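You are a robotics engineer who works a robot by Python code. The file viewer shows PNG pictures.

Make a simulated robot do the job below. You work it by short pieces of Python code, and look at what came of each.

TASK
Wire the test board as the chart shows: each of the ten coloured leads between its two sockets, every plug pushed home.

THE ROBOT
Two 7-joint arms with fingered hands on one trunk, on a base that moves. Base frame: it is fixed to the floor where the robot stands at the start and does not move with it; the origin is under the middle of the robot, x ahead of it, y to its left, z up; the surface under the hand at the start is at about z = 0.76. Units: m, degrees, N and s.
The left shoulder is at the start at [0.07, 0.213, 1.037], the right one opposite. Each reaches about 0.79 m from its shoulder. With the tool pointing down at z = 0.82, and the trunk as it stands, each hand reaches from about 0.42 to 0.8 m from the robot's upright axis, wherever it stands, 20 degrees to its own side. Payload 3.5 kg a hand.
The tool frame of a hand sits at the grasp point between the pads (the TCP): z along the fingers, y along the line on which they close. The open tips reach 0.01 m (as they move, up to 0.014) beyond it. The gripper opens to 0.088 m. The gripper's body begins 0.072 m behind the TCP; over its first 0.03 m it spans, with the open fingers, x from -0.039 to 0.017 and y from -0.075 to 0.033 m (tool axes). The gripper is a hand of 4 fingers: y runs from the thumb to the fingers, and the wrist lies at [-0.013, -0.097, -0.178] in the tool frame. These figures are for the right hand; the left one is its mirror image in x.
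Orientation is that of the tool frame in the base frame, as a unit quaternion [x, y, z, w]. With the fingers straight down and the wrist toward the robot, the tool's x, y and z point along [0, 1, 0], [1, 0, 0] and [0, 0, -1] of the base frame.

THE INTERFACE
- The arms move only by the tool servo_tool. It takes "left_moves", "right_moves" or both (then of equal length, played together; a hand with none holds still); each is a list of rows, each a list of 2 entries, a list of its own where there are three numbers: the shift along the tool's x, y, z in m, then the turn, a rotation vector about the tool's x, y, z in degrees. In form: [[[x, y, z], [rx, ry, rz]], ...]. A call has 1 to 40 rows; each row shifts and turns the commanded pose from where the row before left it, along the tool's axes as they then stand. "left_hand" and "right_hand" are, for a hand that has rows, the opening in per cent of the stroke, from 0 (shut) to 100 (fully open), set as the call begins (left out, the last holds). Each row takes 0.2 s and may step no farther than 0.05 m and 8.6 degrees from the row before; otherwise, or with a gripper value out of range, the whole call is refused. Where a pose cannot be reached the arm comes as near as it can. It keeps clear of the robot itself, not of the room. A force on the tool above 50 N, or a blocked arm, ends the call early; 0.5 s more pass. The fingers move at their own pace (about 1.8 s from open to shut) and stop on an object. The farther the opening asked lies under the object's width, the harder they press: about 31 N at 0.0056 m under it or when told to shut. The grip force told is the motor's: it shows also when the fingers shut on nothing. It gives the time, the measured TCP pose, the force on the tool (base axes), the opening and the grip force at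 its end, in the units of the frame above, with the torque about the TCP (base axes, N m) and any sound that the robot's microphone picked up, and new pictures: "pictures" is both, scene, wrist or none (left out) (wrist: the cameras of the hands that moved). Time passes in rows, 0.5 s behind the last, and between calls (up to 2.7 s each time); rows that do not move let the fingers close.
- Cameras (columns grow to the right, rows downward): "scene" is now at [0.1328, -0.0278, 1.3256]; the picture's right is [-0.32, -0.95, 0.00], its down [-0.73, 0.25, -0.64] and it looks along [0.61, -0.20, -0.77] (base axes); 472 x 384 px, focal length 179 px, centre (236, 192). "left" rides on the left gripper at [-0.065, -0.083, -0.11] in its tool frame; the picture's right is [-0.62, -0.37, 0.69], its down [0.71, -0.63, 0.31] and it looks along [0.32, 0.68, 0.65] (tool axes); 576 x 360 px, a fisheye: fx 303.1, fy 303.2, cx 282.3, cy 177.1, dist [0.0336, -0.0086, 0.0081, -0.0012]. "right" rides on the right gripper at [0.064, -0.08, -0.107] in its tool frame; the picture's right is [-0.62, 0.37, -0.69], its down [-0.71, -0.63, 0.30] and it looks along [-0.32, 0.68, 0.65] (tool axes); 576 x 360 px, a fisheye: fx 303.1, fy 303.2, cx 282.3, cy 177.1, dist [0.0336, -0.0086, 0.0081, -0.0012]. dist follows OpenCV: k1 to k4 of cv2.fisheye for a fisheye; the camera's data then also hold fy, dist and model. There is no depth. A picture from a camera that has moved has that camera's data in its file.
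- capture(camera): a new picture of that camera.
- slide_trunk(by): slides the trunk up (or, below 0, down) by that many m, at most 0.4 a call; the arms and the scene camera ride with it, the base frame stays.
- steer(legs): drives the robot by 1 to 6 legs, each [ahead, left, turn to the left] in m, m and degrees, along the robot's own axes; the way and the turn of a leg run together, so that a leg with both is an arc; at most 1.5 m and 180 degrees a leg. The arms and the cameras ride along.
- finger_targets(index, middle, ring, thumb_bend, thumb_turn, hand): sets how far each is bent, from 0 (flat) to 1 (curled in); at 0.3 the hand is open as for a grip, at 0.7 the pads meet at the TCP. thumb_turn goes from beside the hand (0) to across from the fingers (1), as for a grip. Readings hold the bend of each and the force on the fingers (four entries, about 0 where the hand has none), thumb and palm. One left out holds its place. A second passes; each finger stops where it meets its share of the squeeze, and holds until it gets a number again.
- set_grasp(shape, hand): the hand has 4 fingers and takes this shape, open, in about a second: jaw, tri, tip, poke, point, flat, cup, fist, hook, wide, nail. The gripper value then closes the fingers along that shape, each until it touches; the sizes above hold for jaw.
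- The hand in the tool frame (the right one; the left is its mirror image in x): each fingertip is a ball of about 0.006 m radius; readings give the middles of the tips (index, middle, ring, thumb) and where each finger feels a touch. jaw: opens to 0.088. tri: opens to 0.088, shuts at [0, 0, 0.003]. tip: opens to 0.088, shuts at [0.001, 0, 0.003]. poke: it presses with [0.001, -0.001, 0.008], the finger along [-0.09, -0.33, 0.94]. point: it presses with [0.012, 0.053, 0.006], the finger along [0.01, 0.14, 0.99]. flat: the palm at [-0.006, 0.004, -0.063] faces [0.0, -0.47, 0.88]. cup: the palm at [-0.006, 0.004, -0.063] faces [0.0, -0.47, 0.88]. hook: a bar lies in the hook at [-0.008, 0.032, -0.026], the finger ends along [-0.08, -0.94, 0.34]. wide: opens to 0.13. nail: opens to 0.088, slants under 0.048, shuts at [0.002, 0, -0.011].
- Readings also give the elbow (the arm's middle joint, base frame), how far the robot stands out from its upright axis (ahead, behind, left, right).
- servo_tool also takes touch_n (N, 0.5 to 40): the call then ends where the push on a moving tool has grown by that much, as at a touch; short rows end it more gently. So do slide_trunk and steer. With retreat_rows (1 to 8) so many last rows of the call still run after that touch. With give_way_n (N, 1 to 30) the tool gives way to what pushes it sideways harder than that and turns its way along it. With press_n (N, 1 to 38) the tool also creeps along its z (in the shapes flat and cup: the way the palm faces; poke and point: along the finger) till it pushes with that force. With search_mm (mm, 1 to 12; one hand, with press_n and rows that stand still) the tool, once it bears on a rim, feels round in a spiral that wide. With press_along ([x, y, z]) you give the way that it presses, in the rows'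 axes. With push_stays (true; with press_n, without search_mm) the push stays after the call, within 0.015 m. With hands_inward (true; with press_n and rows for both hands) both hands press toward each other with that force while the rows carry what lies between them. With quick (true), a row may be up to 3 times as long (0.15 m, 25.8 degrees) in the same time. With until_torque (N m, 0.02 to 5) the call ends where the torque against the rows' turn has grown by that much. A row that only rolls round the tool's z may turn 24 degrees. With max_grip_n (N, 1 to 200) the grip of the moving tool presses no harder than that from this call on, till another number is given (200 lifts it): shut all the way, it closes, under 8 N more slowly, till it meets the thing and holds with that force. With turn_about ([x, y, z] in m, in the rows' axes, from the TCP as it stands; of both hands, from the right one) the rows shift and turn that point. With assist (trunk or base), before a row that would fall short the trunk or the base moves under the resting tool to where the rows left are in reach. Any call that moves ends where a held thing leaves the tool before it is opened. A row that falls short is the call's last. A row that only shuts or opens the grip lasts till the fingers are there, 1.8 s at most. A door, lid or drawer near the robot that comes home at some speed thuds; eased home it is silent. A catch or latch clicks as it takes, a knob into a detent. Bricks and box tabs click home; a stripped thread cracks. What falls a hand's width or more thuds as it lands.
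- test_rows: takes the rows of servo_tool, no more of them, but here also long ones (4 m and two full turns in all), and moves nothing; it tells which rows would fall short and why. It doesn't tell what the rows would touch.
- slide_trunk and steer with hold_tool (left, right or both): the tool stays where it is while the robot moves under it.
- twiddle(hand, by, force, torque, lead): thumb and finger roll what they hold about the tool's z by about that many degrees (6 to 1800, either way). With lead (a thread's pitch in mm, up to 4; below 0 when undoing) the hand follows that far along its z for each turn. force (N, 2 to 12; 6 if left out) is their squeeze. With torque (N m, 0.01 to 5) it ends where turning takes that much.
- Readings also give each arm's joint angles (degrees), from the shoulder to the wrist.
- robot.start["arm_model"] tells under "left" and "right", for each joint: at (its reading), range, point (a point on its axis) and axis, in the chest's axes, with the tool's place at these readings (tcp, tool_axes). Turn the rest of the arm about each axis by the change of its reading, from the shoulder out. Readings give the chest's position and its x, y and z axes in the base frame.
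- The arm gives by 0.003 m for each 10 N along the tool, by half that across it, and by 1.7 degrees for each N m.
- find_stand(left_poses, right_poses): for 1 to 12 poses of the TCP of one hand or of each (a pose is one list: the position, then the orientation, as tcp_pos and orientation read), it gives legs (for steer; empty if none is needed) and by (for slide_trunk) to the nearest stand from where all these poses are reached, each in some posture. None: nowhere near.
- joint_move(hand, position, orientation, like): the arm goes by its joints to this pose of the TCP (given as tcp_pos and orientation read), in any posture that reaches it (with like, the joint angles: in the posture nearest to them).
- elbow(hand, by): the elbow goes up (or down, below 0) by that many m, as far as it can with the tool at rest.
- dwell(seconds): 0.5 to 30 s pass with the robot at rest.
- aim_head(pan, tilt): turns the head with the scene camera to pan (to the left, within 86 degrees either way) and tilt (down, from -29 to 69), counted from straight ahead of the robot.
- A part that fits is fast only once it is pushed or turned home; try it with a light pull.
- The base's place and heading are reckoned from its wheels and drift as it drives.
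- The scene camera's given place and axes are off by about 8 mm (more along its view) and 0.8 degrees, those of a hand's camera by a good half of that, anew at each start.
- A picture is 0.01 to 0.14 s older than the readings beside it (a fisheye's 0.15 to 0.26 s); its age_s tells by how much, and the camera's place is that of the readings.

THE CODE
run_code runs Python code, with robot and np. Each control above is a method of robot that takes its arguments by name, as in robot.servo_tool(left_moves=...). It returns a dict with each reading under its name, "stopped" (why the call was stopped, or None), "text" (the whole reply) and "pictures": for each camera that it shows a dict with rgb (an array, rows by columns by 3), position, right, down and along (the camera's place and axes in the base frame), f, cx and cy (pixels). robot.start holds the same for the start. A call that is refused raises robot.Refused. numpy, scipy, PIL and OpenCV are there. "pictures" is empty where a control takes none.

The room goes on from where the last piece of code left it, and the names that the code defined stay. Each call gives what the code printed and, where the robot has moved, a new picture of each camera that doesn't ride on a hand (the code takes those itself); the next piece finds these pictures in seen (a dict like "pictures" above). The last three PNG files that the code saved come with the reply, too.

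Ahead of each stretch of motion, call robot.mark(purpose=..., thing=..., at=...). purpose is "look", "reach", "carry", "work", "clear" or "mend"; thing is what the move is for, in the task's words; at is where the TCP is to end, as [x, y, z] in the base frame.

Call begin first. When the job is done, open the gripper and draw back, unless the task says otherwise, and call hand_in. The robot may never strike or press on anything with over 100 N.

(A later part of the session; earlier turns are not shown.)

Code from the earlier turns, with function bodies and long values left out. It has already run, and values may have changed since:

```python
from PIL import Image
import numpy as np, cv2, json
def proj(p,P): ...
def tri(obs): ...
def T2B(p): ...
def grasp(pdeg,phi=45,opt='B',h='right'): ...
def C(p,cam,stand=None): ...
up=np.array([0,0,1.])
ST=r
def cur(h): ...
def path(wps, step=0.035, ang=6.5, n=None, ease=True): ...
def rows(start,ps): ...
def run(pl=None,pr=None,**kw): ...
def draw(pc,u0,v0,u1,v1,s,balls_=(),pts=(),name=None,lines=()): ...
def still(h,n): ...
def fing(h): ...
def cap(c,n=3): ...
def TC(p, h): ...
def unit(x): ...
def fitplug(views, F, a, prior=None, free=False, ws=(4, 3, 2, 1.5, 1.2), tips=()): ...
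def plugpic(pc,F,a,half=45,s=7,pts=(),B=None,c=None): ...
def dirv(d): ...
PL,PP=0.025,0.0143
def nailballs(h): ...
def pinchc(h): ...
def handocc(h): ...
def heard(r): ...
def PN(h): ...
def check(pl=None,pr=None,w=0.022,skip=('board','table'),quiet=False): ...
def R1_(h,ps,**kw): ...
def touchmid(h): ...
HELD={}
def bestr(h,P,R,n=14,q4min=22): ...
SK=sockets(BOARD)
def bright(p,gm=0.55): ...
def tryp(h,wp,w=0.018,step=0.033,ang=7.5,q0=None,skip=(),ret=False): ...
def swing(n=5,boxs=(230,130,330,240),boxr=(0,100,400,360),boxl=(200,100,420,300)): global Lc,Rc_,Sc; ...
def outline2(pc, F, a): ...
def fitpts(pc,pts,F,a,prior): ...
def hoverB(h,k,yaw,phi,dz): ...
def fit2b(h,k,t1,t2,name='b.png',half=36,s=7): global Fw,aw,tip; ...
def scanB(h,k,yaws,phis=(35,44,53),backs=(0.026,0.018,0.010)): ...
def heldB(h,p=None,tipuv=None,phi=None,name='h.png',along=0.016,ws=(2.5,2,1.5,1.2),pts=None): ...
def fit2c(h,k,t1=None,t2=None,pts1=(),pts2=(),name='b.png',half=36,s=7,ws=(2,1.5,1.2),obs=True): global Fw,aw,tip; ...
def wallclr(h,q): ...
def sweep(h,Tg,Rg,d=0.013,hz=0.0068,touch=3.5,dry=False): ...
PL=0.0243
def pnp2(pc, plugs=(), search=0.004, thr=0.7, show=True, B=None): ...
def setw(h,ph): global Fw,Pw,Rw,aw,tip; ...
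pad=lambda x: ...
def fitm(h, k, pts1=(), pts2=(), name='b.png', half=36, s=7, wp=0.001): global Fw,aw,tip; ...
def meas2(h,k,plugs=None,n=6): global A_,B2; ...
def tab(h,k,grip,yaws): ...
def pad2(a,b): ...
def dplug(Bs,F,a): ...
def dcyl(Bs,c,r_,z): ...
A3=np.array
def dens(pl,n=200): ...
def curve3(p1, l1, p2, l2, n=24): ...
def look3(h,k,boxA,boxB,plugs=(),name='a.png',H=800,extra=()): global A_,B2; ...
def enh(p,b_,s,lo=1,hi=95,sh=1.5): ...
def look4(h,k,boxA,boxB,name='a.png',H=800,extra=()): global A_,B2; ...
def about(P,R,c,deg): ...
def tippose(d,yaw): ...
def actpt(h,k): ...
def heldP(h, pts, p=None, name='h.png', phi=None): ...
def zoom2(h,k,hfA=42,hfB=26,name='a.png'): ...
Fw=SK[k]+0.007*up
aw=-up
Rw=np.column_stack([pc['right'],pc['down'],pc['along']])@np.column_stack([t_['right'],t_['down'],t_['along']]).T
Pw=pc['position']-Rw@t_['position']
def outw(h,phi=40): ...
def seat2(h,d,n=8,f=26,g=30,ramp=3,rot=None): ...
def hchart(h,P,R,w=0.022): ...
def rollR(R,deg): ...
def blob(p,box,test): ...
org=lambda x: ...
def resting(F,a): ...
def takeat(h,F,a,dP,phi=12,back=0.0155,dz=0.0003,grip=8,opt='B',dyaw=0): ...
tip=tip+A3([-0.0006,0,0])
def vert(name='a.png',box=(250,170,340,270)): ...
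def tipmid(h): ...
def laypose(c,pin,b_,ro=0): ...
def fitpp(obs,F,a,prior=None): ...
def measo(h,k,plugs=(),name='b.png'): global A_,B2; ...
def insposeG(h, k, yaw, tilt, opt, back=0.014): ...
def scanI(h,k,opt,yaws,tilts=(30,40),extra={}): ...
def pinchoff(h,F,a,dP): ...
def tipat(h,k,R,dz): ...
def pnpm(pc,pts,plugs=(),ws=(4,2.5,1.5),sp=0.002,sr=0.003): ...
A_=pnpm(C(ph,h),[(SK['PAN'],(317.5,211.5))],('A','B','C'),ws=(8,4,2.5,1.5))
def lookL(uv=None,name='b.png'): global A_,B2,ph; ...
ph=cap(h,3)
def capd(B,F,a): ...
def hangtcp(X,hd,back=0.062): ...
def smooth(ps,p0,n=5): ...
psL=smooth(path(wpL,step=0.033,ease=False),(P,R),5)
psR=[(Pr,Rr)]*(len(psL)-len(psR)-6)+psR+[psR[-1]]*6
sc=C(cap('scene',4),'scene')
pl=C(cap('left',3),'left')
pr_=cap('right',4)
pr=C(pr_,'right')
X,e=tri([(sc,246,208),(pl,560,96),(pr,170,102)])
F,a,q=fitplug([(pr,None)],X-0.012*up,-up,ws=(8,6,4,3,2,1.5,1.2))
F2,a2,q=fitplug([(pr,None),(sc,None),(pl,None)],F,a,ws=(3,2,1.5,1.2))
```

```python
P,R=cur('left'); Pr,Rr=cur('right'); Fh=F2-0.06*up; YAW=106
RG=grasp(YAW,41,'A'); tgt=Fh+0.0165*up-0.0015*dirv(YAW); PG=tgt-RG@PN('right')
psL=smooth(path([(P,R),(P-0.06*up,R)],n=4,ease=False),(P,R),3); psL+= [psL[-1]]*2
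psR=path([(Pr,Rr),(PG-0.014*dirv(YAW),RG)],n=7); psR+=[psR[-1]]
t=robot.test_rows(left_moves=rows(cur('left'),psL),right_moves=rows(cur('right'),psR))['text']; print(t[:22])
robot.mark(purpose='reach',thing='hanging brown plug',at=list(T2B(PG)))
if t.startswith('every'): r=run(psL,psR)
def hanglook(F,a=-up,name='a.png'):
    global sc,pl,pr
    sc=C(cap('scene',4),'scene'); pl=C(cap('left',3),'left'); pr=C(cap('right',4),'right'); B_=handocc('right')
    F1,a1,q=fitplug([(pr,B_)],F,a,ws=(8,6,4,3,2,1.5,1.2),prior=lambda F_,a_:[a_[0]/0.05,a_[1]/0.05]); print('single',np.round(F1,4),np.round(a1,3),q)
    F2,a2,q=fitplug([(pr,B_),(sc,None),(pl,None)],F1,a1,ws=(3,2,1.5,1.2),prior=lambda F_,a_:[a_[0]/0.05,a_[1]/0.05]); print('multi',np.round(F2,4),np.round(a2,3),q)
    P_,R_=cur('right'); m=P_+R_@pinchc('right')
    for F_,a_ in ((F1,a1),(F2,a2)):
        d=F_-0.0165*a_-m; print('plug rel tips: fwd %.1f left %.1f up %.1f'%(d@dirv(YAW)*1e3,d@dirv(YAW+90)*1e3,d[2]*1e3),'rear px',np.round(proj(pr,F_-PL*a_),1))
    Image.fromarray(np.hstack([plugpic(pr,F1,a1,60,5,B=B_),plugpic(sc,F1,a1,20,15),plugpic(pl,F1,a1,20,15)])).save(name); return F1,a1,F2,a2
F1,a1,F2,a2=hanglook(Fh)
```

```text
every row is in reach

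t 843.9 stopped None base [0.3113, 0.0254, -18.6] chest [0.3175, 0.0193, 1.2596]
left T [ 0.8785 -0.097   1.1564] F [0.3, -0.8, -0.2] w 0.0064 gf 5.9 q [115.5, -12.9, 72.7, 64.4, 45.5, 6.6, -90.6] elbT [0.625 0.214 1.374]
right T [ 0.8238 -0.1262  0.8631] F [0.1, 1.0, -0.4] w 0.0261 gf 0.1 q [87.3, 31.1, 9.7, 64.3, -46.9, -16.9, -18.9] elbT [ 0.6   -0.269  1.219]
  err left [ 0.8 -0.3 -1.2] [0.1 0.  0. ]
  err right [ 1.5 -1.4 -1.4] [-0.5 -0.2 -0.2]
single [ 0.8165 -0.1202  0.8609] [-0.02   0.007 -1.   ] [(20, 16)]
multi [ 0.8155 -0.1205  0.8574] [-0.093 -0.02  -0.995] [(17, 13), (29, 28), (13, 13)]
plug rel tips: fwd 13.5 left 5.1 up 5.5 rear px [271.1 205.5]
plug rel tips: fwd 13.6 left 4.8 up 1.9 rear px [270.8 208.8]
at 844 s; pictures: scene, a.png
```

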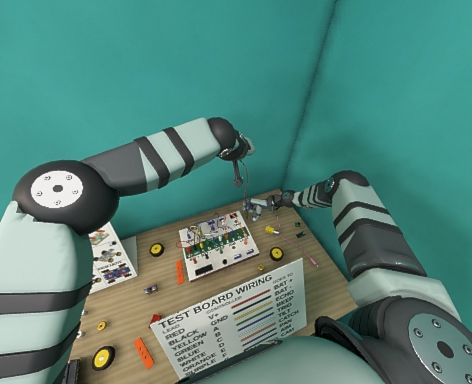

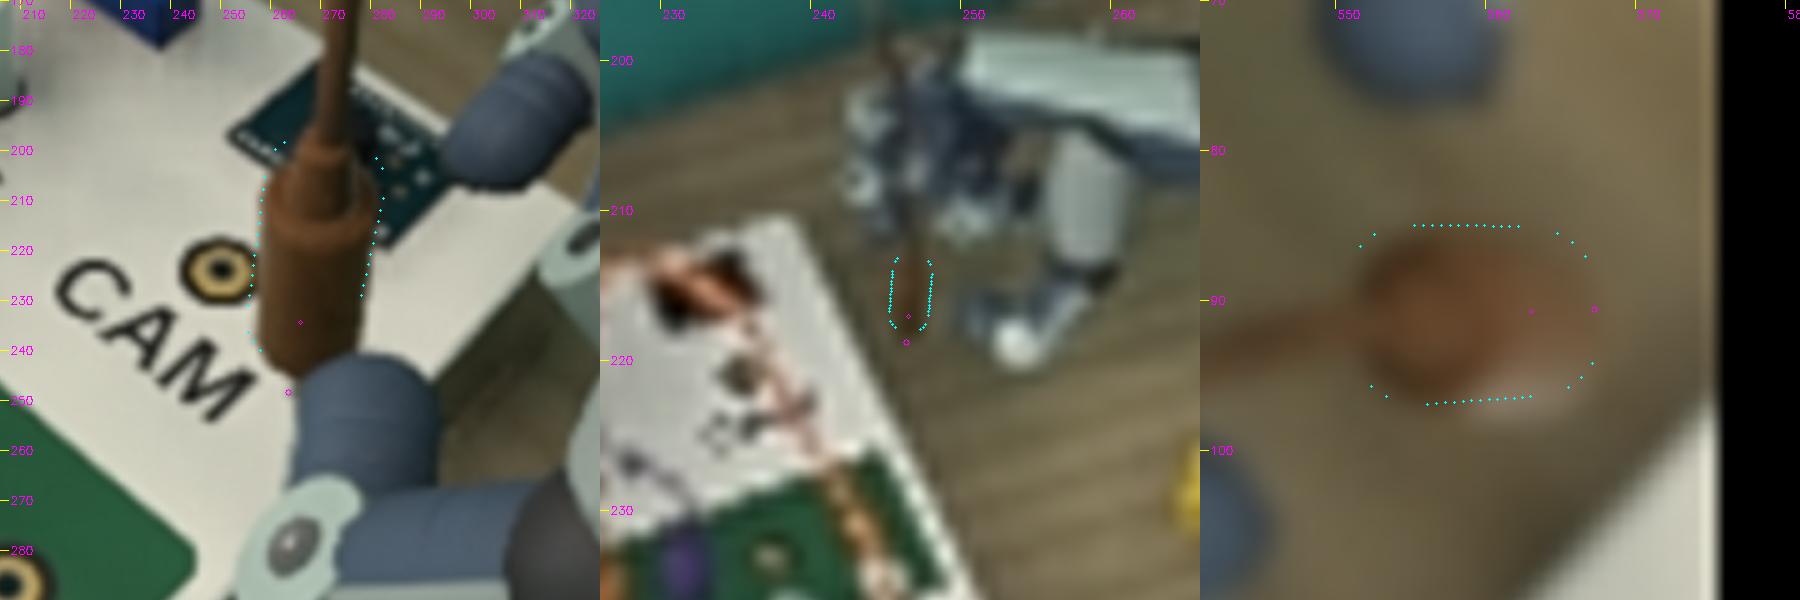

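```python
P_,R_=cur('right'); T_=[P_+R_@np.array(ST['right_fingertips'][i]) for i in (0,3)]
print([np.round(proj(pl,t),1) for t in T_],[np.round(proj(pr,t),1) for t in T_])
F3,a3,e=fitpp([(pr,-PL,(269.5,209)),(pr,0,(267.5,238))],F2,-up,prior=lambda F,a:[(F[2]-0.8563)/0.001,a[0]/0.03,a[1]/0.03]); print(F3,a3,e)
m=(T_[0]+T_[1])/2; d=F3-0.0165*a3-m; print('fwd %.1f left %.1f up %.1f'%(d@dirv(YAW)*1e3,d@dirv(YAW+90)*1e3,d[2]*1e3),proj(pl,F3-PL*a3))
Image.fromarray(draw(pl,515,55,575,125,12,pts=T_+[F3-PL*a3,F3])).save('a.png')
```

```text
[array([539.5, 104.4]), array([554.3,  72.1])] [array([308.7, 199.7]), array([282.4, 253.3])]
[ 0.81776949 -0.12050592  0.85646931] [-6.99022792e-04 -4.30204472e-02 -9.99073947e-01] [ 0.3  0.3 -0.3 -0.3  0.1 -0.  -0.9  0. ]
fwd 13.8 left 4.0 up 1.0 [556.78605565  92.25714419]
at 844 s; pictures: a.png
```

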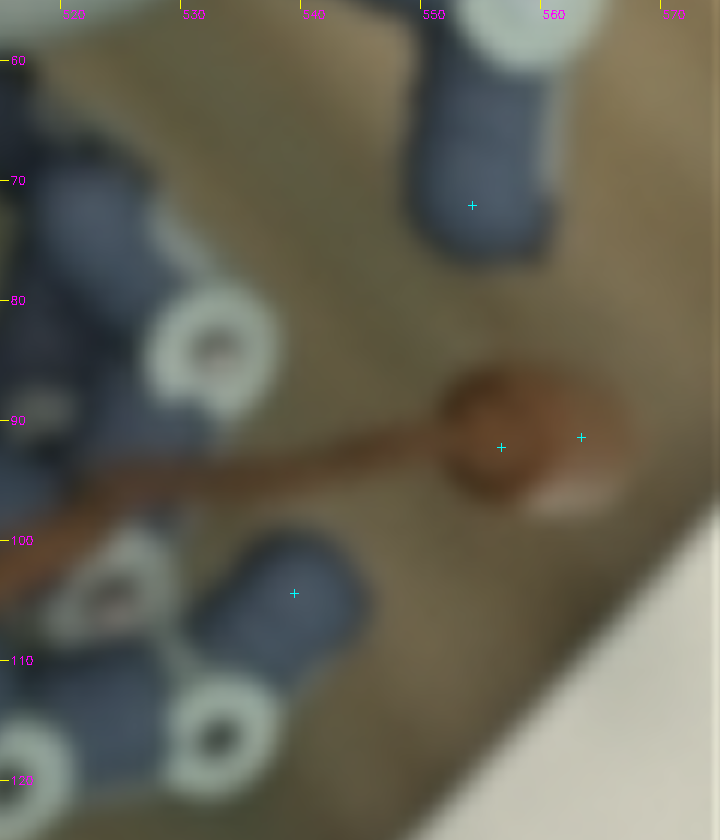

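```python
Pr,Rr=cur('right'); d=0.0122*dirv(YAW)+0.0025*dirv(YAW+90)+0.0008*up
r=R1_('right',path([(Pr,Rr),(Pr+d,Rr)],n=3)+[(Pr+d,Rr)])
pl=C(cap('left',3),'left'); pr=C(cap('right',4),'right'); P_,R_=cur('right'); T_=[P_+R_@np.array(ST['right_fingertips'][i]) for i in (0,3)]
Image.fromarray(np.hstack([draw(pl,525,55,576,125,9,pts=T_)[:630],draw(pr,250,175,330,265,7,pts=T_+[(T_[0]+T_[1])/2+0.008*up])[:630]])).save('a.png')
```

```text
t 844.7 stopped None base [0.3113, 0.0254, -18.6] chest [0.3175, 0.0195, 1.2596]
right T [ 0.8167 -0.1144  0.8654] F [-0.1, 0.3, 0.4] w 0.0261 gf 0.0 q [89.1, 30.4, 8.7, 68.4, -46.3, -14.4, -20.3] elbT [ 0.602 -0.262  1.229]
  err right [-1.3  0.8  1.5] [0. 0. 0.]
at 845 s; pictures: scene, a.png
```

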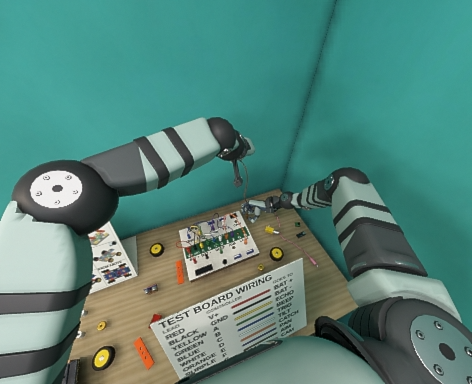

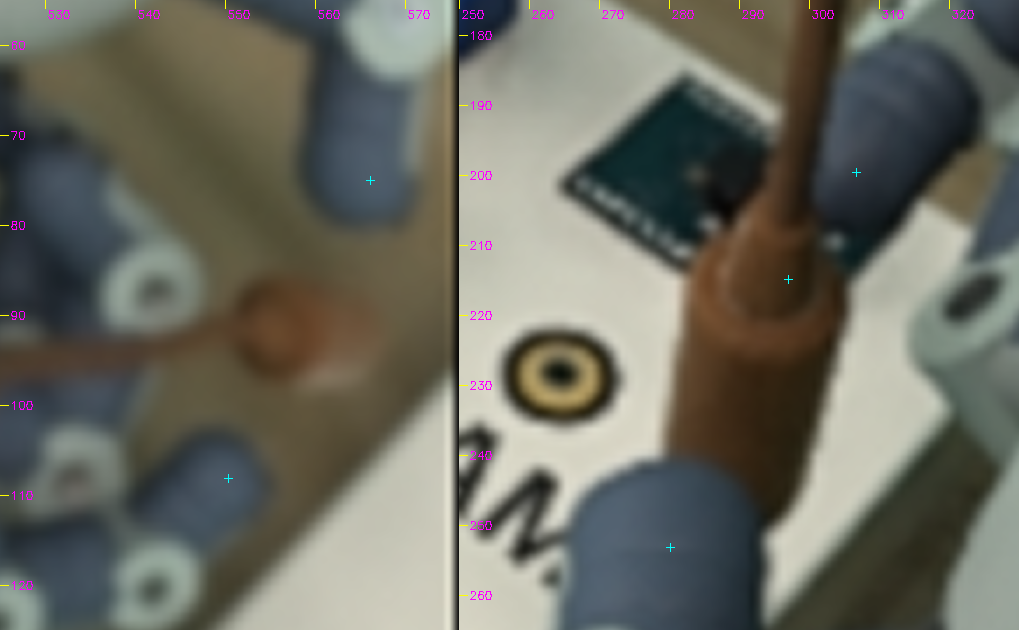

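```python
Pr,Rr=cur('right'); d=-0.0006*dirv(YAW)
r=R1_('right',[(Pr+d,Rr)]*5,right_hand=0,max_grip_n=13); fing('right'); fing('left'); print(outw('right') if touchmid('right') is not None else None)
h='right'; k='G'
p=cap(h,5); Image.fromarray(enh(C(p,h),(240,160,350,280),7,sh=0.6,hi=98)).save('a.png')
heldB(h,p,phi=49,along=0.0155)
```

```text
t 847.1 stopped None base [0.3113, 0.0254, -18.6] chest [0.3175, 0.0193, 1.2596]
right T [ 0.8168 -0.1149  0.8655] F [0.4, 0.6, -0.7] w 0.0049 gf 5.7 q [89.1, 30.4, 8.7, 68.3, -46.2, -14.5, -20.2] elbT [ 0.602 -0.262  1.229]
  err right [-0.   0.1  0.1] [0. 0. 0.]
right ff [5.5, 0.0, 0.0, 0.0, 5.6, 0.0] tips [0.0035, 0.0066, -0.0103] [0.0029, -0.0129, -0.0121] ['right_touch: [[0.0028, 0.003, -0.0103], -, -, [0.0033, -0.0082, -0.0123]]']
left ff [5.3, 0.1, 0.0, 0.1, 5.3, 0.0] tips [-0.0028, 0.0076, -0.0097] [-0.0016, -0.0117, -0.012] ['left_touch: [[-0.0023, 0.0033, -0.0086], -, -, [-0.0021, -0.0075, -0.0091]]']
[-0.2 -0. ]
phiB 47.3 skew -3.0 off -1.4 along 15.3 [(13, 12)]
at 847 s; pictures: scene, a.png, h.png
```

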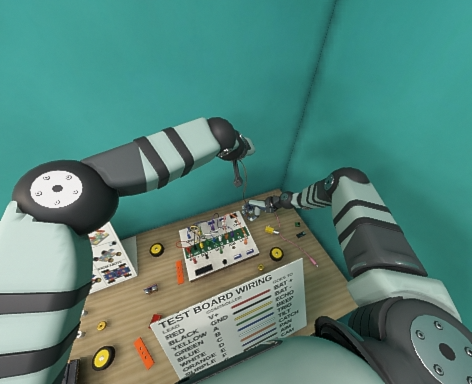

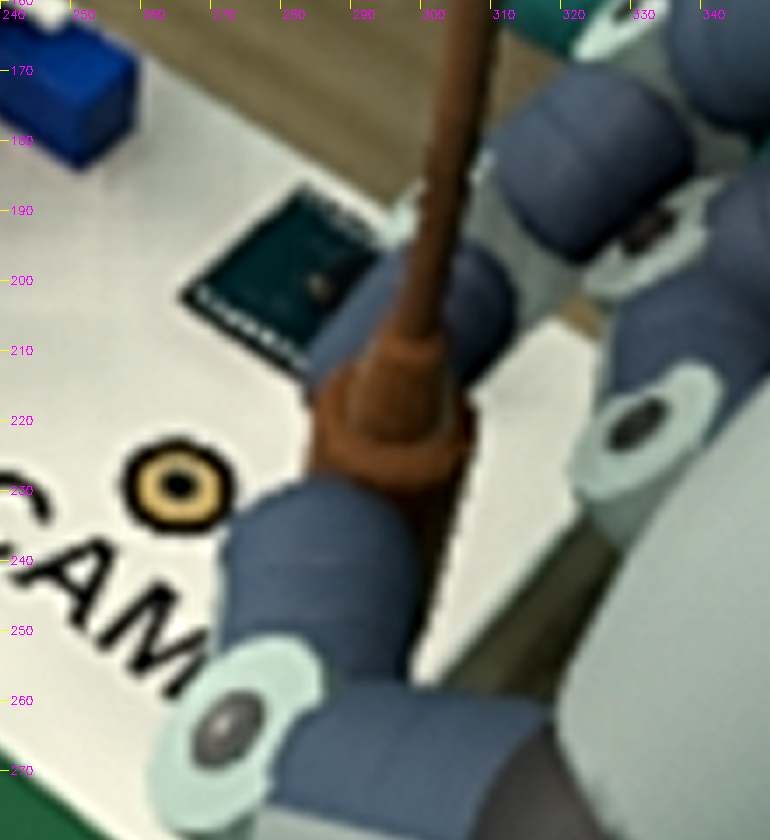

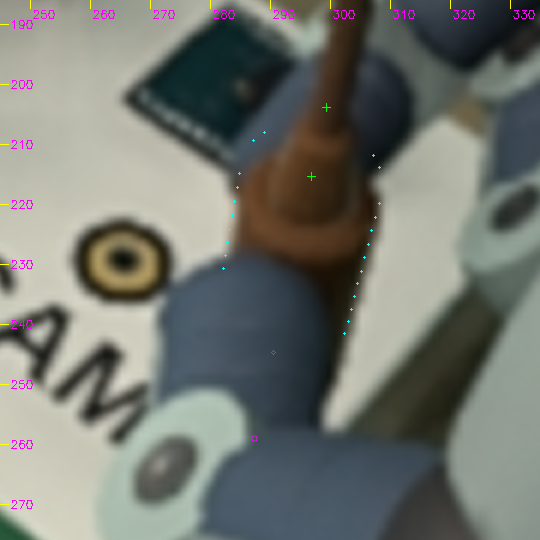

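```python
Pr,Rr=cur('right'); d=-0.002*dirv(YAW)-0.0007*up
r=R1_('right',[(Pr,Rr),(Pr+d,Rr),(Pr+d,Rr)],right_hand=19)
p=cap(h,3); im1=enh(C(p,h),(250,170,340,270),7,sh=0.6,hi=98)
Pr,Rr=cur('right')
r=R1_('right',[(Pr,Rr)]*3,right_hand=0,max_grip_n=14); fing('right'); print(outw('right') if touchmid('right') is not None else None)
p=cap(h,5); Image.fromarray(np.hstack([im1,enh(C(p,h),(250,170,340,270),7,sh=0.6,hi=98)])).save('a.png')
```

```text
t 848.9 stopped None base [0.3113, 0.0254, -18.6] chest [0.3175, 0.0192, 1.2596]
right T [ 0.8175 -0.1181  0.8649] F [-0.2, -0.7, -0.5] w 0.0178 gf 0.1 q [88.7, 30.6, 8.8, 67.6, -46.5, -14.9, -20.1] elbT [ 0.603 -0.265  1.227]
  err right [ 0.2 -1.3  0.1] [0. 0. 0.]
t 850.6 stopped None base [0.3113, 0.0254, -18.6] chest [0.3175, 0.0193, 1.2596]
right T [ 0.8175 -0.118   0.8648] F [-0.3, 0.2, -0.4] w 0.0064 gf 6.4 q [88.7, 30.6, 8.8, 67.6, -46.5, -14.9, -20.1] elbT [ 0.603 -0.265  1.227]
  err right [-0.1  0.2 -0.1] [0. 0. 0.]
right ff [4.8, 0.0, 0.1, 0.0, 4.8, 0.0] tips [0.0026, 0.0087, -0.0099] [0.0029, -0.012, -0.0121] ['right_touch: [[0.0028, 0.0042, -0.0063], -, -, [0.0026, -0.0067, -0.0069]]']
[ 2.8 -3.4]
at 851 s; pictures: scene, a.png
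```

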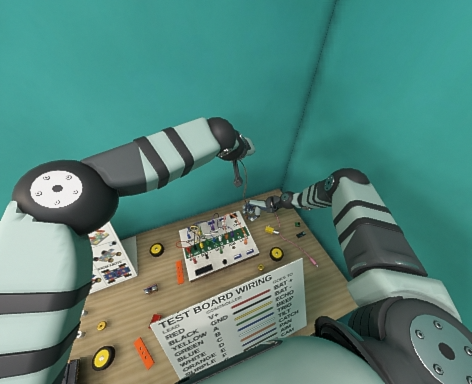

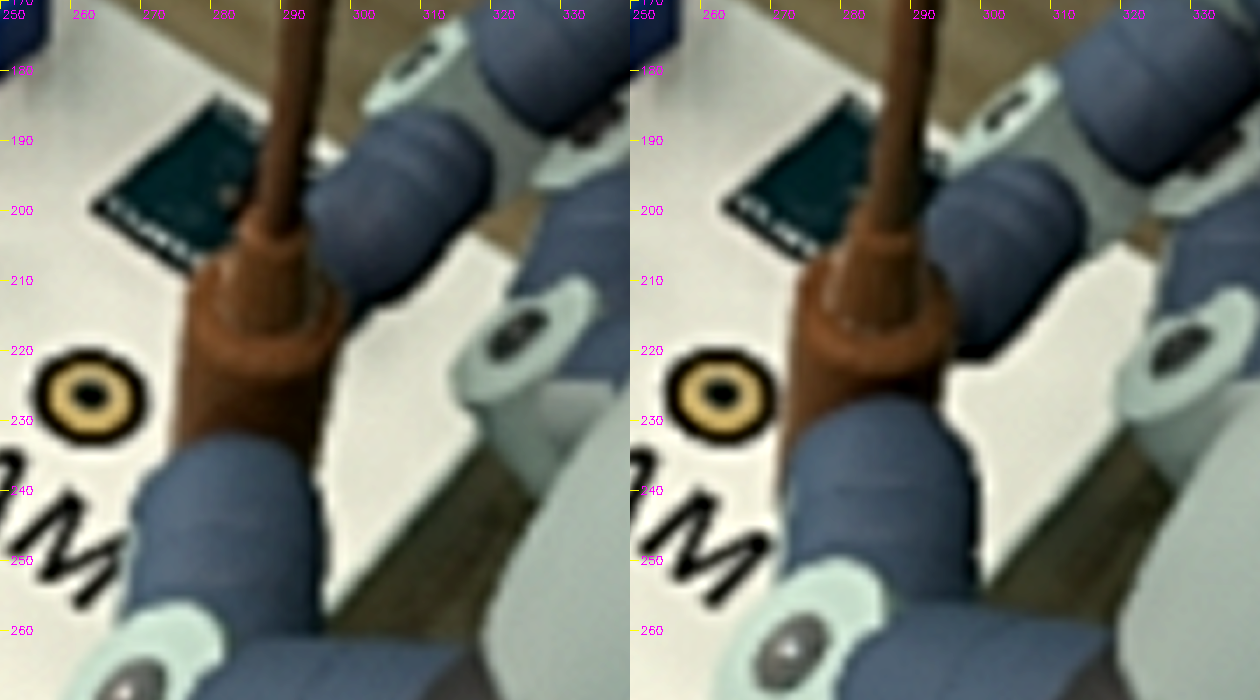

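```python
robot.mark(purpose='mend',thing='pinch on the brown plug',at=list(T2B(cur('right')[0]+0.002*dirv(YAW))))
Pr,Rr=cur('right'); d=0.0018*dirv(YAW)
r=R1_('right',[(Pr,Rr),(Pr+d,Rr),(Pr+d,Rr)],right_hand=19)
p=cap(h,4); Image.fromarray(enh(C(p,h),(250,170,340,270),8,sh=0.6,hi=98)).save('a.png')
```

```text
t 852.4 stopped None base [0.3113, 0.0254, -18.6] chest [0.3175, 0.0193, 1.2596]
right T [ 0.8179 -0.1165  0.8635] F [0.9, -0.5, 0.1] w 0.0172 gf 0.0 q [88.7, 30.4, 8.8, 67.8, -46.4, -14.6, -20.2] elbT [ 0.605 -0.264  1.226]
  err right [ 0.9 -0.3 -1.3] [0. 0. 0.]
at 853 s; pictures: scene, a.png
```

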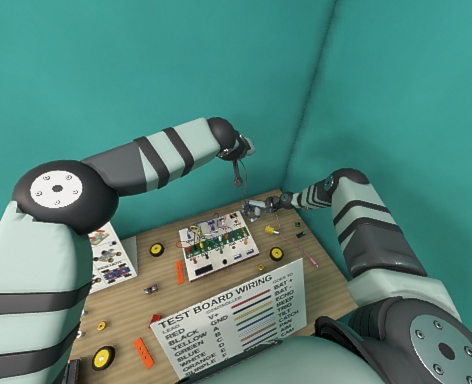

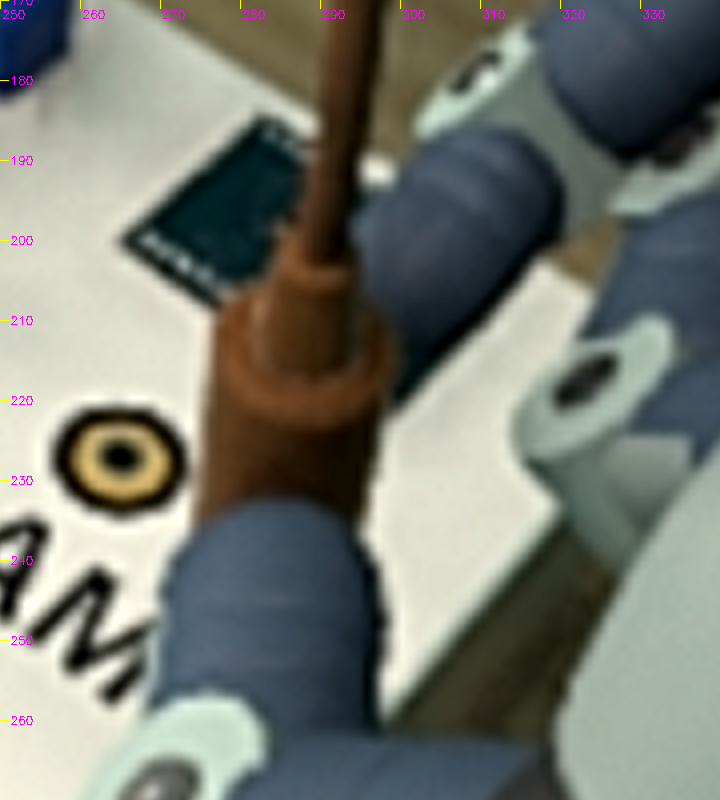

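```python
Pr,Rr=cur('right'); d=0.0018*dirv(YAW)+0.0005*up
r=R1_('right',[(Pr+d,Rr)])
p=cap(h,4); Image.fromarray(enh(C(p,h),(250,170,340,270),8,sh=0.6,hi=98)).save('a.png')
```

```text
t 853.1 stopped None base [0.3113, 0.0254, -18.6] chest [0.3175, 0.0194, 1.2596]
right T [ 0.817  -0.1137  0.8643] F [0.1, -0.9, 0.4] w 0.0172 gf 0.0 q [89.1, 30.3, 8.6, 68.6, -46.2, -14.1, -20.4] elbT [ 0.607 -0.264  1.23 ]
  err right [-0.4  1.   0.3] [0. 0. 0.]
at 853 s; pictures: scene, a.png
```

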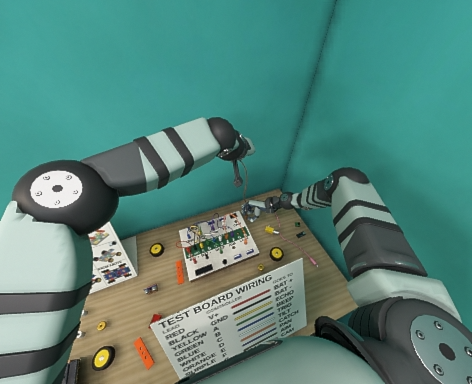

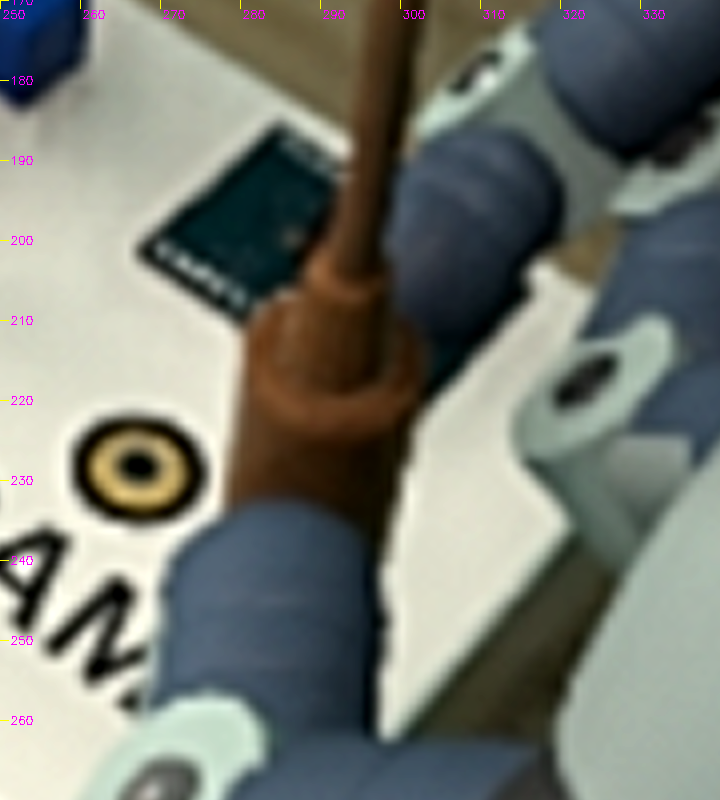

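```python
r=R1_('right',still('right',2),right_hand=0,max_grip_n=14); fing('right'); print(outw('right') if touchmid('right') is not None else None)
p=cap(h,5); Image.fromarray(enh(C(p,h),(250,170,340,270),8,sh=0.6,hi=98)).save('a.png')
heldB(h,p,phi=49,along=0.0155)
```

```text
t 854.7 stopped None base [0.3113, 0.0254, -18.6] chest [0.3175, 0.0193, 1.2596]
right T [ 0.817  -0.1137  0.8644] F [-0.6, -0.1, 0.5] w 0.0069 gf 14.0 q [89.1, 30.3, 8.6, 68.6, -46.2, -14.2, -20.4] elbT [ 0.607 -0.264  1.23 ]
  err right [0.  0.  0.1] [0. 0. 0.]
right ff [10.4, 0.0, 0.1, 0.1, 10.2, 0.0] tips [0.0044, 0.0081, -0.0113] [0.0028, -0.0115, -0.0123] ['right_touch: [[0.003, 0.0036, -0.0092], -, -, [0.0022, -0.0075, -0.0099]]']
[ 0.7 -2.4]
phiB 45.9 skew 0.8 off 0.9 along 13.9 [(15, 13)]
at 855 s; pictures: scene, a.png, h.png
```

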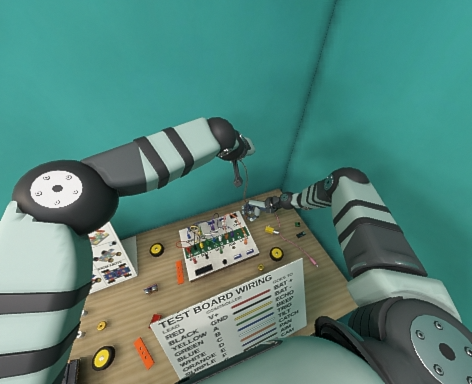

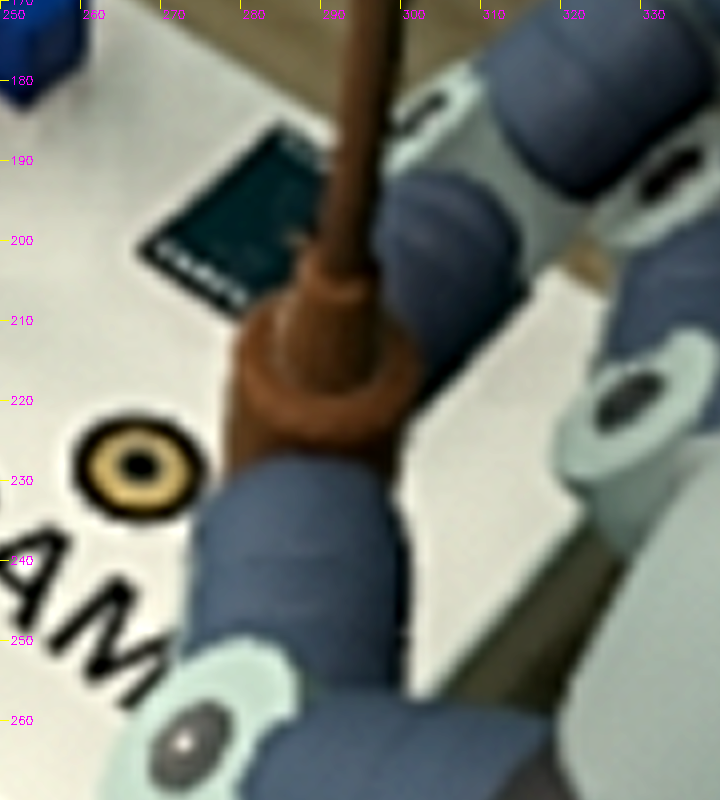

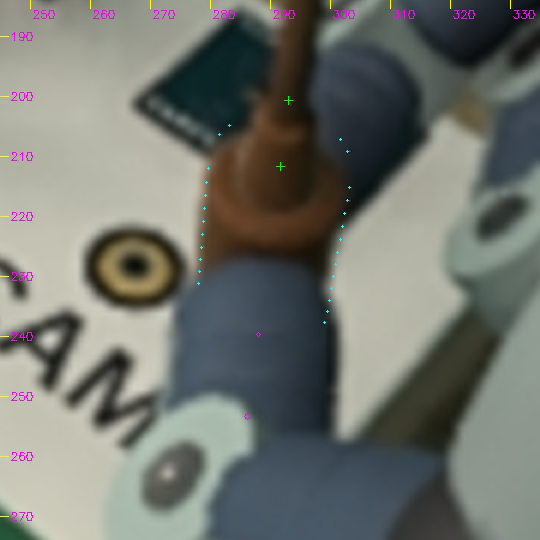

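```python
pc=TC(p,'right'); t=np.array(ST['right_fingertips']); ln=unit(t[0]-t[3]); c=(touchmid(h)+pinchc(h))/2; a0=cur(h)[1].T@(-up)
prf=lambda F,a:[((F-((F-c)@a)*a)-c)@ln/0.0006,*((a-a0)/0.04),(F-c)@unit(np.cross(ln,a))/0.002]
F,a,e=fitpts(pc,[(-PL,(290.8,216.0)),(-PL-0.0085,(292.7,205.0))],c+0.016*a0,a0,prf); print(e)
b=nailballs(h); b[:,1]+=c[1]+0.004
F,a,q=fitplug([(pc,b)],F,a,lambda F,a:list(prf(F,a))+list((proj(pc,F-PL*a)-np.array([290.8,216.0]))/0.3),ws=(1.5,1.2))
print('phi %.1f skew %.1f along %.1f'%(np.degrees(np.arctan2(a[2],abs(a[0]))),np.degrees(np.arcsin(a[1])),(F-c)@a*1e3),q, 'world F',cur(h)[0]+cur(h)[1]@F); HELD[h]=(F,a,c)
Image.fromarray(plugpic(pc,F,a,45,7,B=b,c=proj(pc,c+0.004*a),pts=[F-PL*a,F-(PL+0.0085)*a])).save('h.png')
def camview(hh,P,R,X):
    q=TC(cap(hh,1),hh); Xt=R.T@(X-P); return np.round(proj(q,Xt)),round(float(np.linalg.norm(Xt-q['position'])),3),np.round(P+R@q['position'],3)
for Pp,hd,ti in (((0.80,-0.02,1.05),45,10),((0.80,-0.02,1.03),50,0),((0.78,-0.02,1.0),55,-15),((0.76,-0.02,0.98),58,-27)):
    Rl=grasp(hd,ti,'B','left'); print(Pp,hd,ti,camview('left',A3(Pp),Rl,SK['G']),np.round(bestr('left',A3(Pp),Rl,n=4)[0],3))
```

```text
[-0.3  0.1  0.3 -0.  -0.  -0.5  0.3 -0.4  0.7 -0. ]
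phi 47.6 skew 0.3 along 21.7 [(13, 13)] world F [ 0.81932194 -0.11658535  0.85279156]
(0.8, -0.02, 1.05) 45 10 (array([468., 198.]), 0.376, array([ 0.674, -0.017,  1.15 ])) -1
(0.8, -0.02, 1.03) 50 0 (array([443., 224.]), 0.367, array([ 0.686, -0.014,  1.144])) -1
(0.78, -0.02, 1.0) 55 -15 (array([387., 249.]), 0.355, array([0.684, 0.002, 1.128])) 0.151
(0.76, -0.02, 0.98) 58 -27 (array([341., 259.]), 0.347, array([0.678, 0.02 , 1.112])) 0.139
at 855 s; pictures: h.png
```

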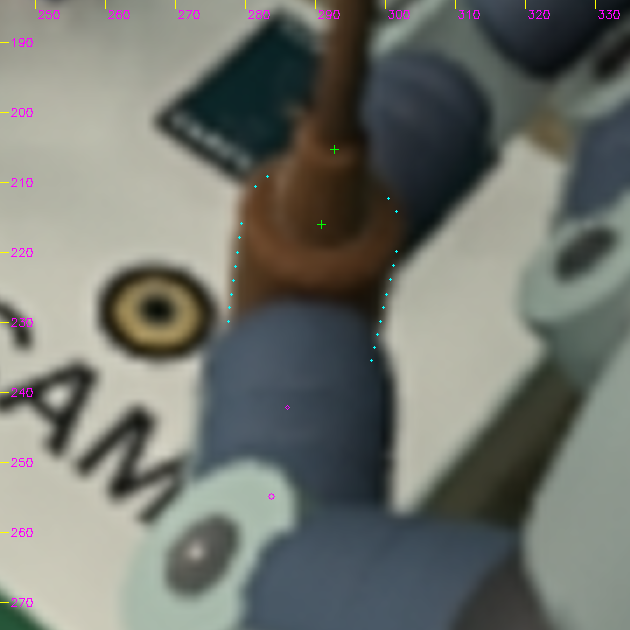

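```python
P_,R_=cur(h)
prf2=lambda F,a:list(prf(F,a))+[((P_+R_@F)[2]-0.8563)/0.0005]+list((proj(pc,F-PL*a)-np.array([290.8,216.0]))/0.3)
F,a,q=fitplug([(pc,b)],F,a,prf2,ws=(1.5,1.2,1.2)); HELD[h]=(F,a,c)
print('phi %.1f skew %.1f along %.1f'%(np.degrees(np.arctan2(a[2],abs(a[0]))),np.degrees(np.arcsin(a[1])),(F-c)@a*1e3),q, 'world F',P_+R_@F,'off',np.round((F-((F-c)@a)*a-c)*1e3,1))
YAW=108; Ph,Rh=hoverB(h,k,YAW,48.5,0.008)
Pl,Rl=cur('left'); RL2=grasp(55,-12,'B','left'); PL2=A3([0.80,-0.02,1.0])
wpL=[(Pl,Rl),(A3([0.845,-0.06,1.085]),grasp(32,18,'B','left')),(PL2,RL2)]
psL,Q=tryp('left',wpL,step=0.03,ang=6,ret=True); print(np.round(Q[::2]))
n=len(psL)
psR=path([(P_,R_),(Ph+np.array([0.004,-0.008,0.032]),Rh),(Ph,Rh)],n=n-2); psR=[(P_,R_)]+psR+[psR[-1]]
t=robot.test_rows(left_moves=rows(cur('left'),psL),right_moves=rows(cur('right'),psR))['text']; print(t[:200]); Qs=check(pl=psL,pr=psR,w=0.012)
Fl,al,cl=HELD['left']
print([round(float(np.linalg.norm((a_[0]+a_[1]@(Fl-0.033*al))-(b_[0]+b_[1]@(F-0.033*a)))),3) for a_,b_ in zip([(Pl,Rl)]+psL,[(P_,R_)]+psR)])
```

```text
phi 48.0 skew 0.2 along 18.2 [(12, 12)] world F [ 0.81682617 -0.11767088  0.85629069] off [1.  0.5 0.9]
12 rows {} {} end [ 90.  11.  83.  88.  48.  17. -46.] lim [56. 11. 64. 56. 31. 98. 84.] dq 5 
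[[114. -12.  73.  65.  46.   7. -88.]
 [111. -10.  75.  68.  50.   8. -79.]
 [107.  -7.  77.  71.  53.   9. -71.]
 [102.  -1.  79.  77.  53.  12. -62.]
 [ 97.   4.  81.  82.  51.  15. -55.]
 [ 92.   9.  82.  87.  49.  17. -48.]]
every row is in reach
left fingertips at the last pose, as now bent (base frame): [[0.767, -0.244, 1.01], [0.775, -0.225, 1.046], [0.786, -0.215, 1.049], [0.755, -0.228, 1.012]]
right fingertips at th
left 12 rows; near: {} end q [ 90.  11.  83.  88.  48.  17. -46.] 
right 12 rows; near: {} end q [ 83.  25.  11.  70. -46.  -8. -23.] 
arm gap 0.113
[0.278, 0.27, 0.255, 0.241, 0.228, 0.216, 0.205, 0.194, 0.188, 0.186, 0.186, 0.182, 0.178]
at 855 s; pictures: scene
```

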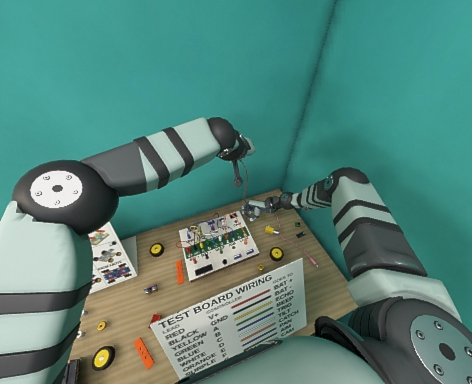

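```python
robot.mark(purpose='carry',thing='brown lead plug to G',at=list(T2B(Ph)))
r=run(psL+[psL[-1]],psR+[psR[-1]]); fing('left'); fing('right')
PLG=('F',); measo(h,k,PLG)
pl=C(cap('left',4),'left'); Image.fromarray(np.hstack([pl['rgb'],ph['rgb'] if False else A_['rgb']])).save('a.png')
```

```text
t 858.4 stopped None base [0.3113, 0.0254, -18.6] chest [0.3174, 0.021, 1.2621]
left T [ 0.7986 -0.0208  1.0006] F [0.6, 0.1, 0.5] w 0.0061 gf 6.2 q [91.2, 10.1, 81.9, 88.0, 47.9, 16.9, -45.8] elbT [0.668 0.331 1.259]
right T [ 0.7906 -0.0626  0.8273] F [-0.6, 0.7, 0.6] w 0.0059 gf 14.5 q [83.5, 25.5, 10.5, 70.6, -46.1, -8.1, -23.6] elbT [ 0.612 -0.243  1.204]
  err left [-1.4 -0.8  0.6] [ 0.4  0.2 -0.5]
  err right [-0.1 -1.7  0.9] [ 0.   0.1 -0.1]
left ff [5.3, 0.0, 0.1, 0.0, 5.3, 0.1] tips [-0.0028, 0.0076, -0.0097] [-0.0019, -0.0118, -0.0111] ['left_touch: [[-0.0017, 0.0037, -0.0083], -, -, [-0.0022, -0.0072, -0.0098]]']
right ff [11.1, 0.0, 0.0, 0.0, 11.2, 0.0] tips [0.0029, 0.0068, -0.0106] [0.0048, -0.011, -0.0119] ['right_touch: [[0.0029, 0.0044, -0.0095], -, -, [0.0027, -0.0084, -0.0086]]']
pnp2 ['AIM'] [-1.9 -1.8 -0.4] [ 0.05 -0.07  0.07]
pose diff [-0.8  2.8  1.8]
tip rel socket mm [-1.   1.2 10.7] axis [ 0.002 -0.005 -1.   ]
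at 858 s; pictures: scene, b.png, a.png
```

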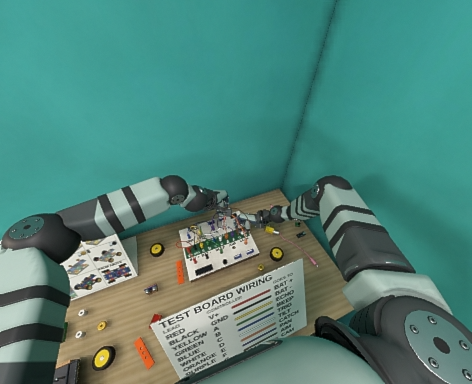

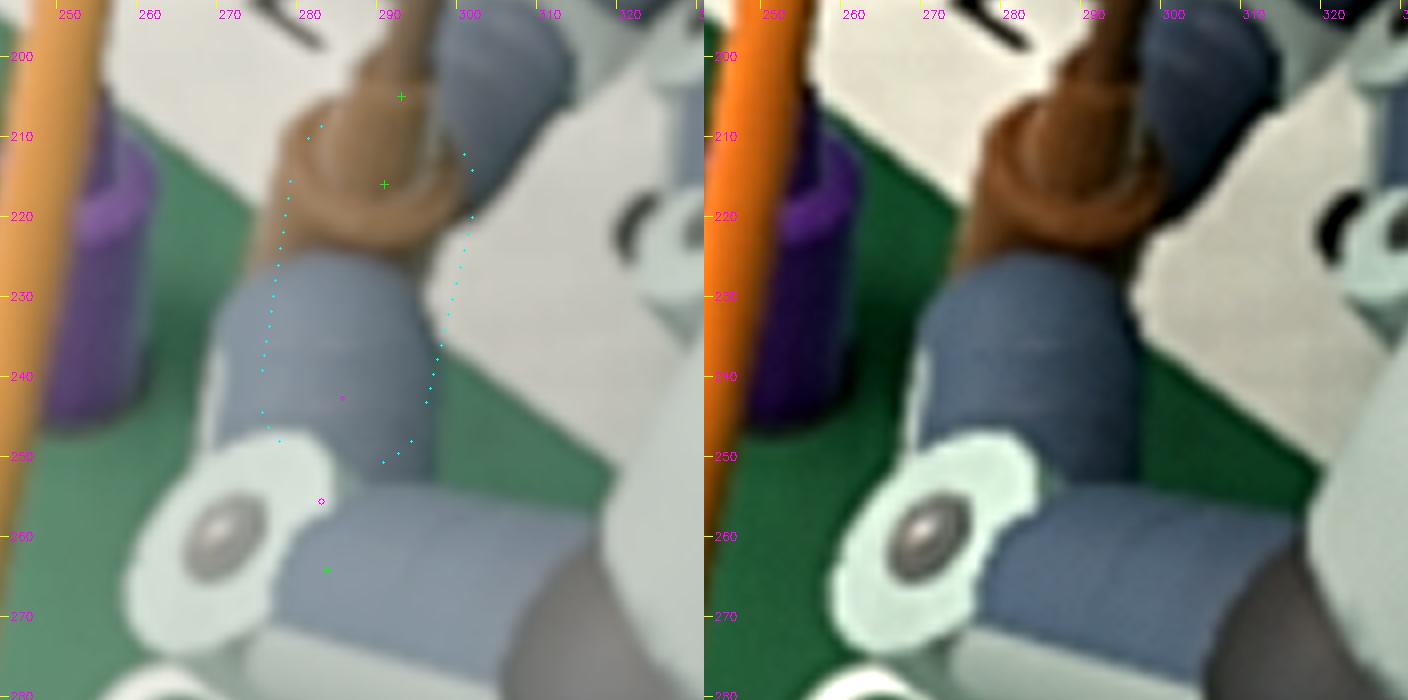

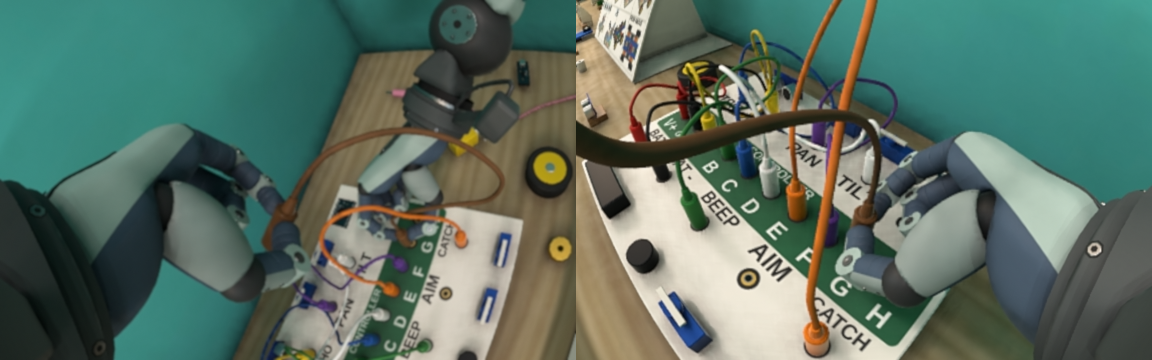

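```python
ph=cap(h,6); A_=pnp2(C(ph,h),('F','E','D','CATCH')); setw(h,ph)
B2=pnp2(C(cap('left',8),'left'),('F','E','D','CATCH'))
print(proj(B2,SK['G']),proj(B2,tip),proj(B2,Fw),proj(B2,Fw-PL*aw))
c2=np.round(proj(B2,Fw)); 
Image.fromarray(np.hstack([plugpic(bright(B2),Fw,aw,25,14,pts=[SK[k],Fw-PL*aw,Fw-(PL+0.0085)*aw],c=c2),enh(B2,(c2[0]-25,c2[1]-25,c2[0]+25,c2[1]+25),14,sh=0.8,hi=98)])).save('a.png')
```

```text
pnp2 ['AIM'] [-1.9 -1.9 -0.6] [ 0.04 -0.04  0.12]
pose diff [-0.9  2.7  1.9]
pnp2 ['AIM'] [-0.2  2.8  0.1] [-0.07  0.01  0.32]
[410.11917111 242.83483206] [408.78144208 241.45779797] [406.0419891 237.9972151] [400.81626904 231.42936966]
at 858 s; pictures: a.png
```

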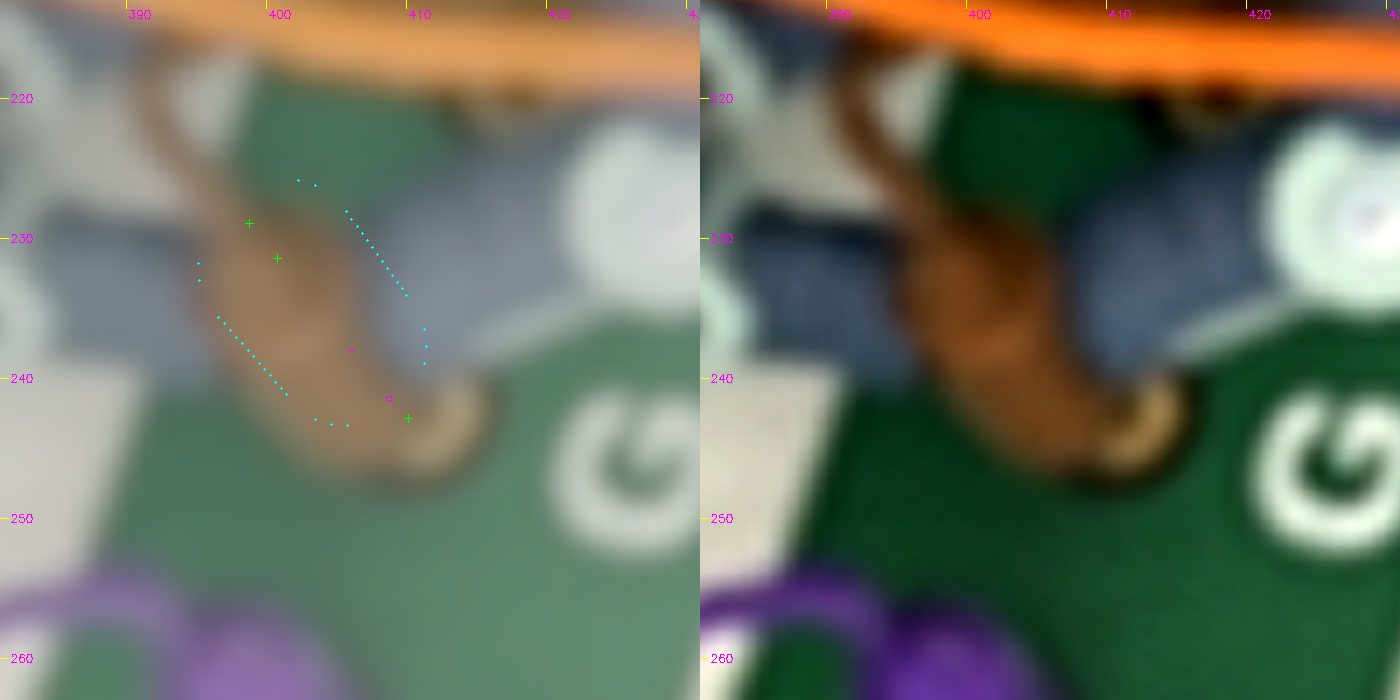

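```python
fitm(h,k,pts1=[(-PL,(289.2,215.0)),(-PL-0.0085,(292.5,203.5))],pts2=[(-PL,(400.5,233.4)),(0,(405.6,241.3))])
bw=nailballs(h); bw[:,1]+=HELD[h][2][1]+0.004; bw=np.c_[bw[:,:3]@Rw.T+Pw,bw[:,3]]
F_,a_,q=fitplug([(A_,bw),(B2,bw)],Fw,aw,lambda F,a:list((proj(A_,F-PL*a)-np.array([289.2,215.0]))/0.4)+[((F-Fw)@aw)/0.001],ws=(1.5,1.2,1.2)); print('edge fit tip',np.round((F_+PP*a_-SK[k])*1e3,1),np.round(a_,3),q)
Image.fromarray(np.hstack([plugpic(bright(A_),F_,a_,35,10,B=bw,pts=[SK[k],F_-PL*a_,F_-(PL+0.0085)*a_]),plugpic(bright(B2),F_,a_,25,14,B=bw,pts=[SK[k],F_-PL*a_,F_-(PL+0.0085)*a_])])).save('a.png')
```

```text
tip [-2.5  4.8 10.4] axis [-0.043  0.058 -0.997] res [-0.1 -0.2  0.   0.4 -0.3 -0.6  0.4 -0.4] phi 52.3 skew -1.2 along 18.6 pinch off [0.5 2.7 0.1]
edge fit tip [-2.7  7.  10.6] [-0.049  0.119 -0.992] [(16, 16), (22, 22)]
at 858 s; pictures: b.png, a.png
```

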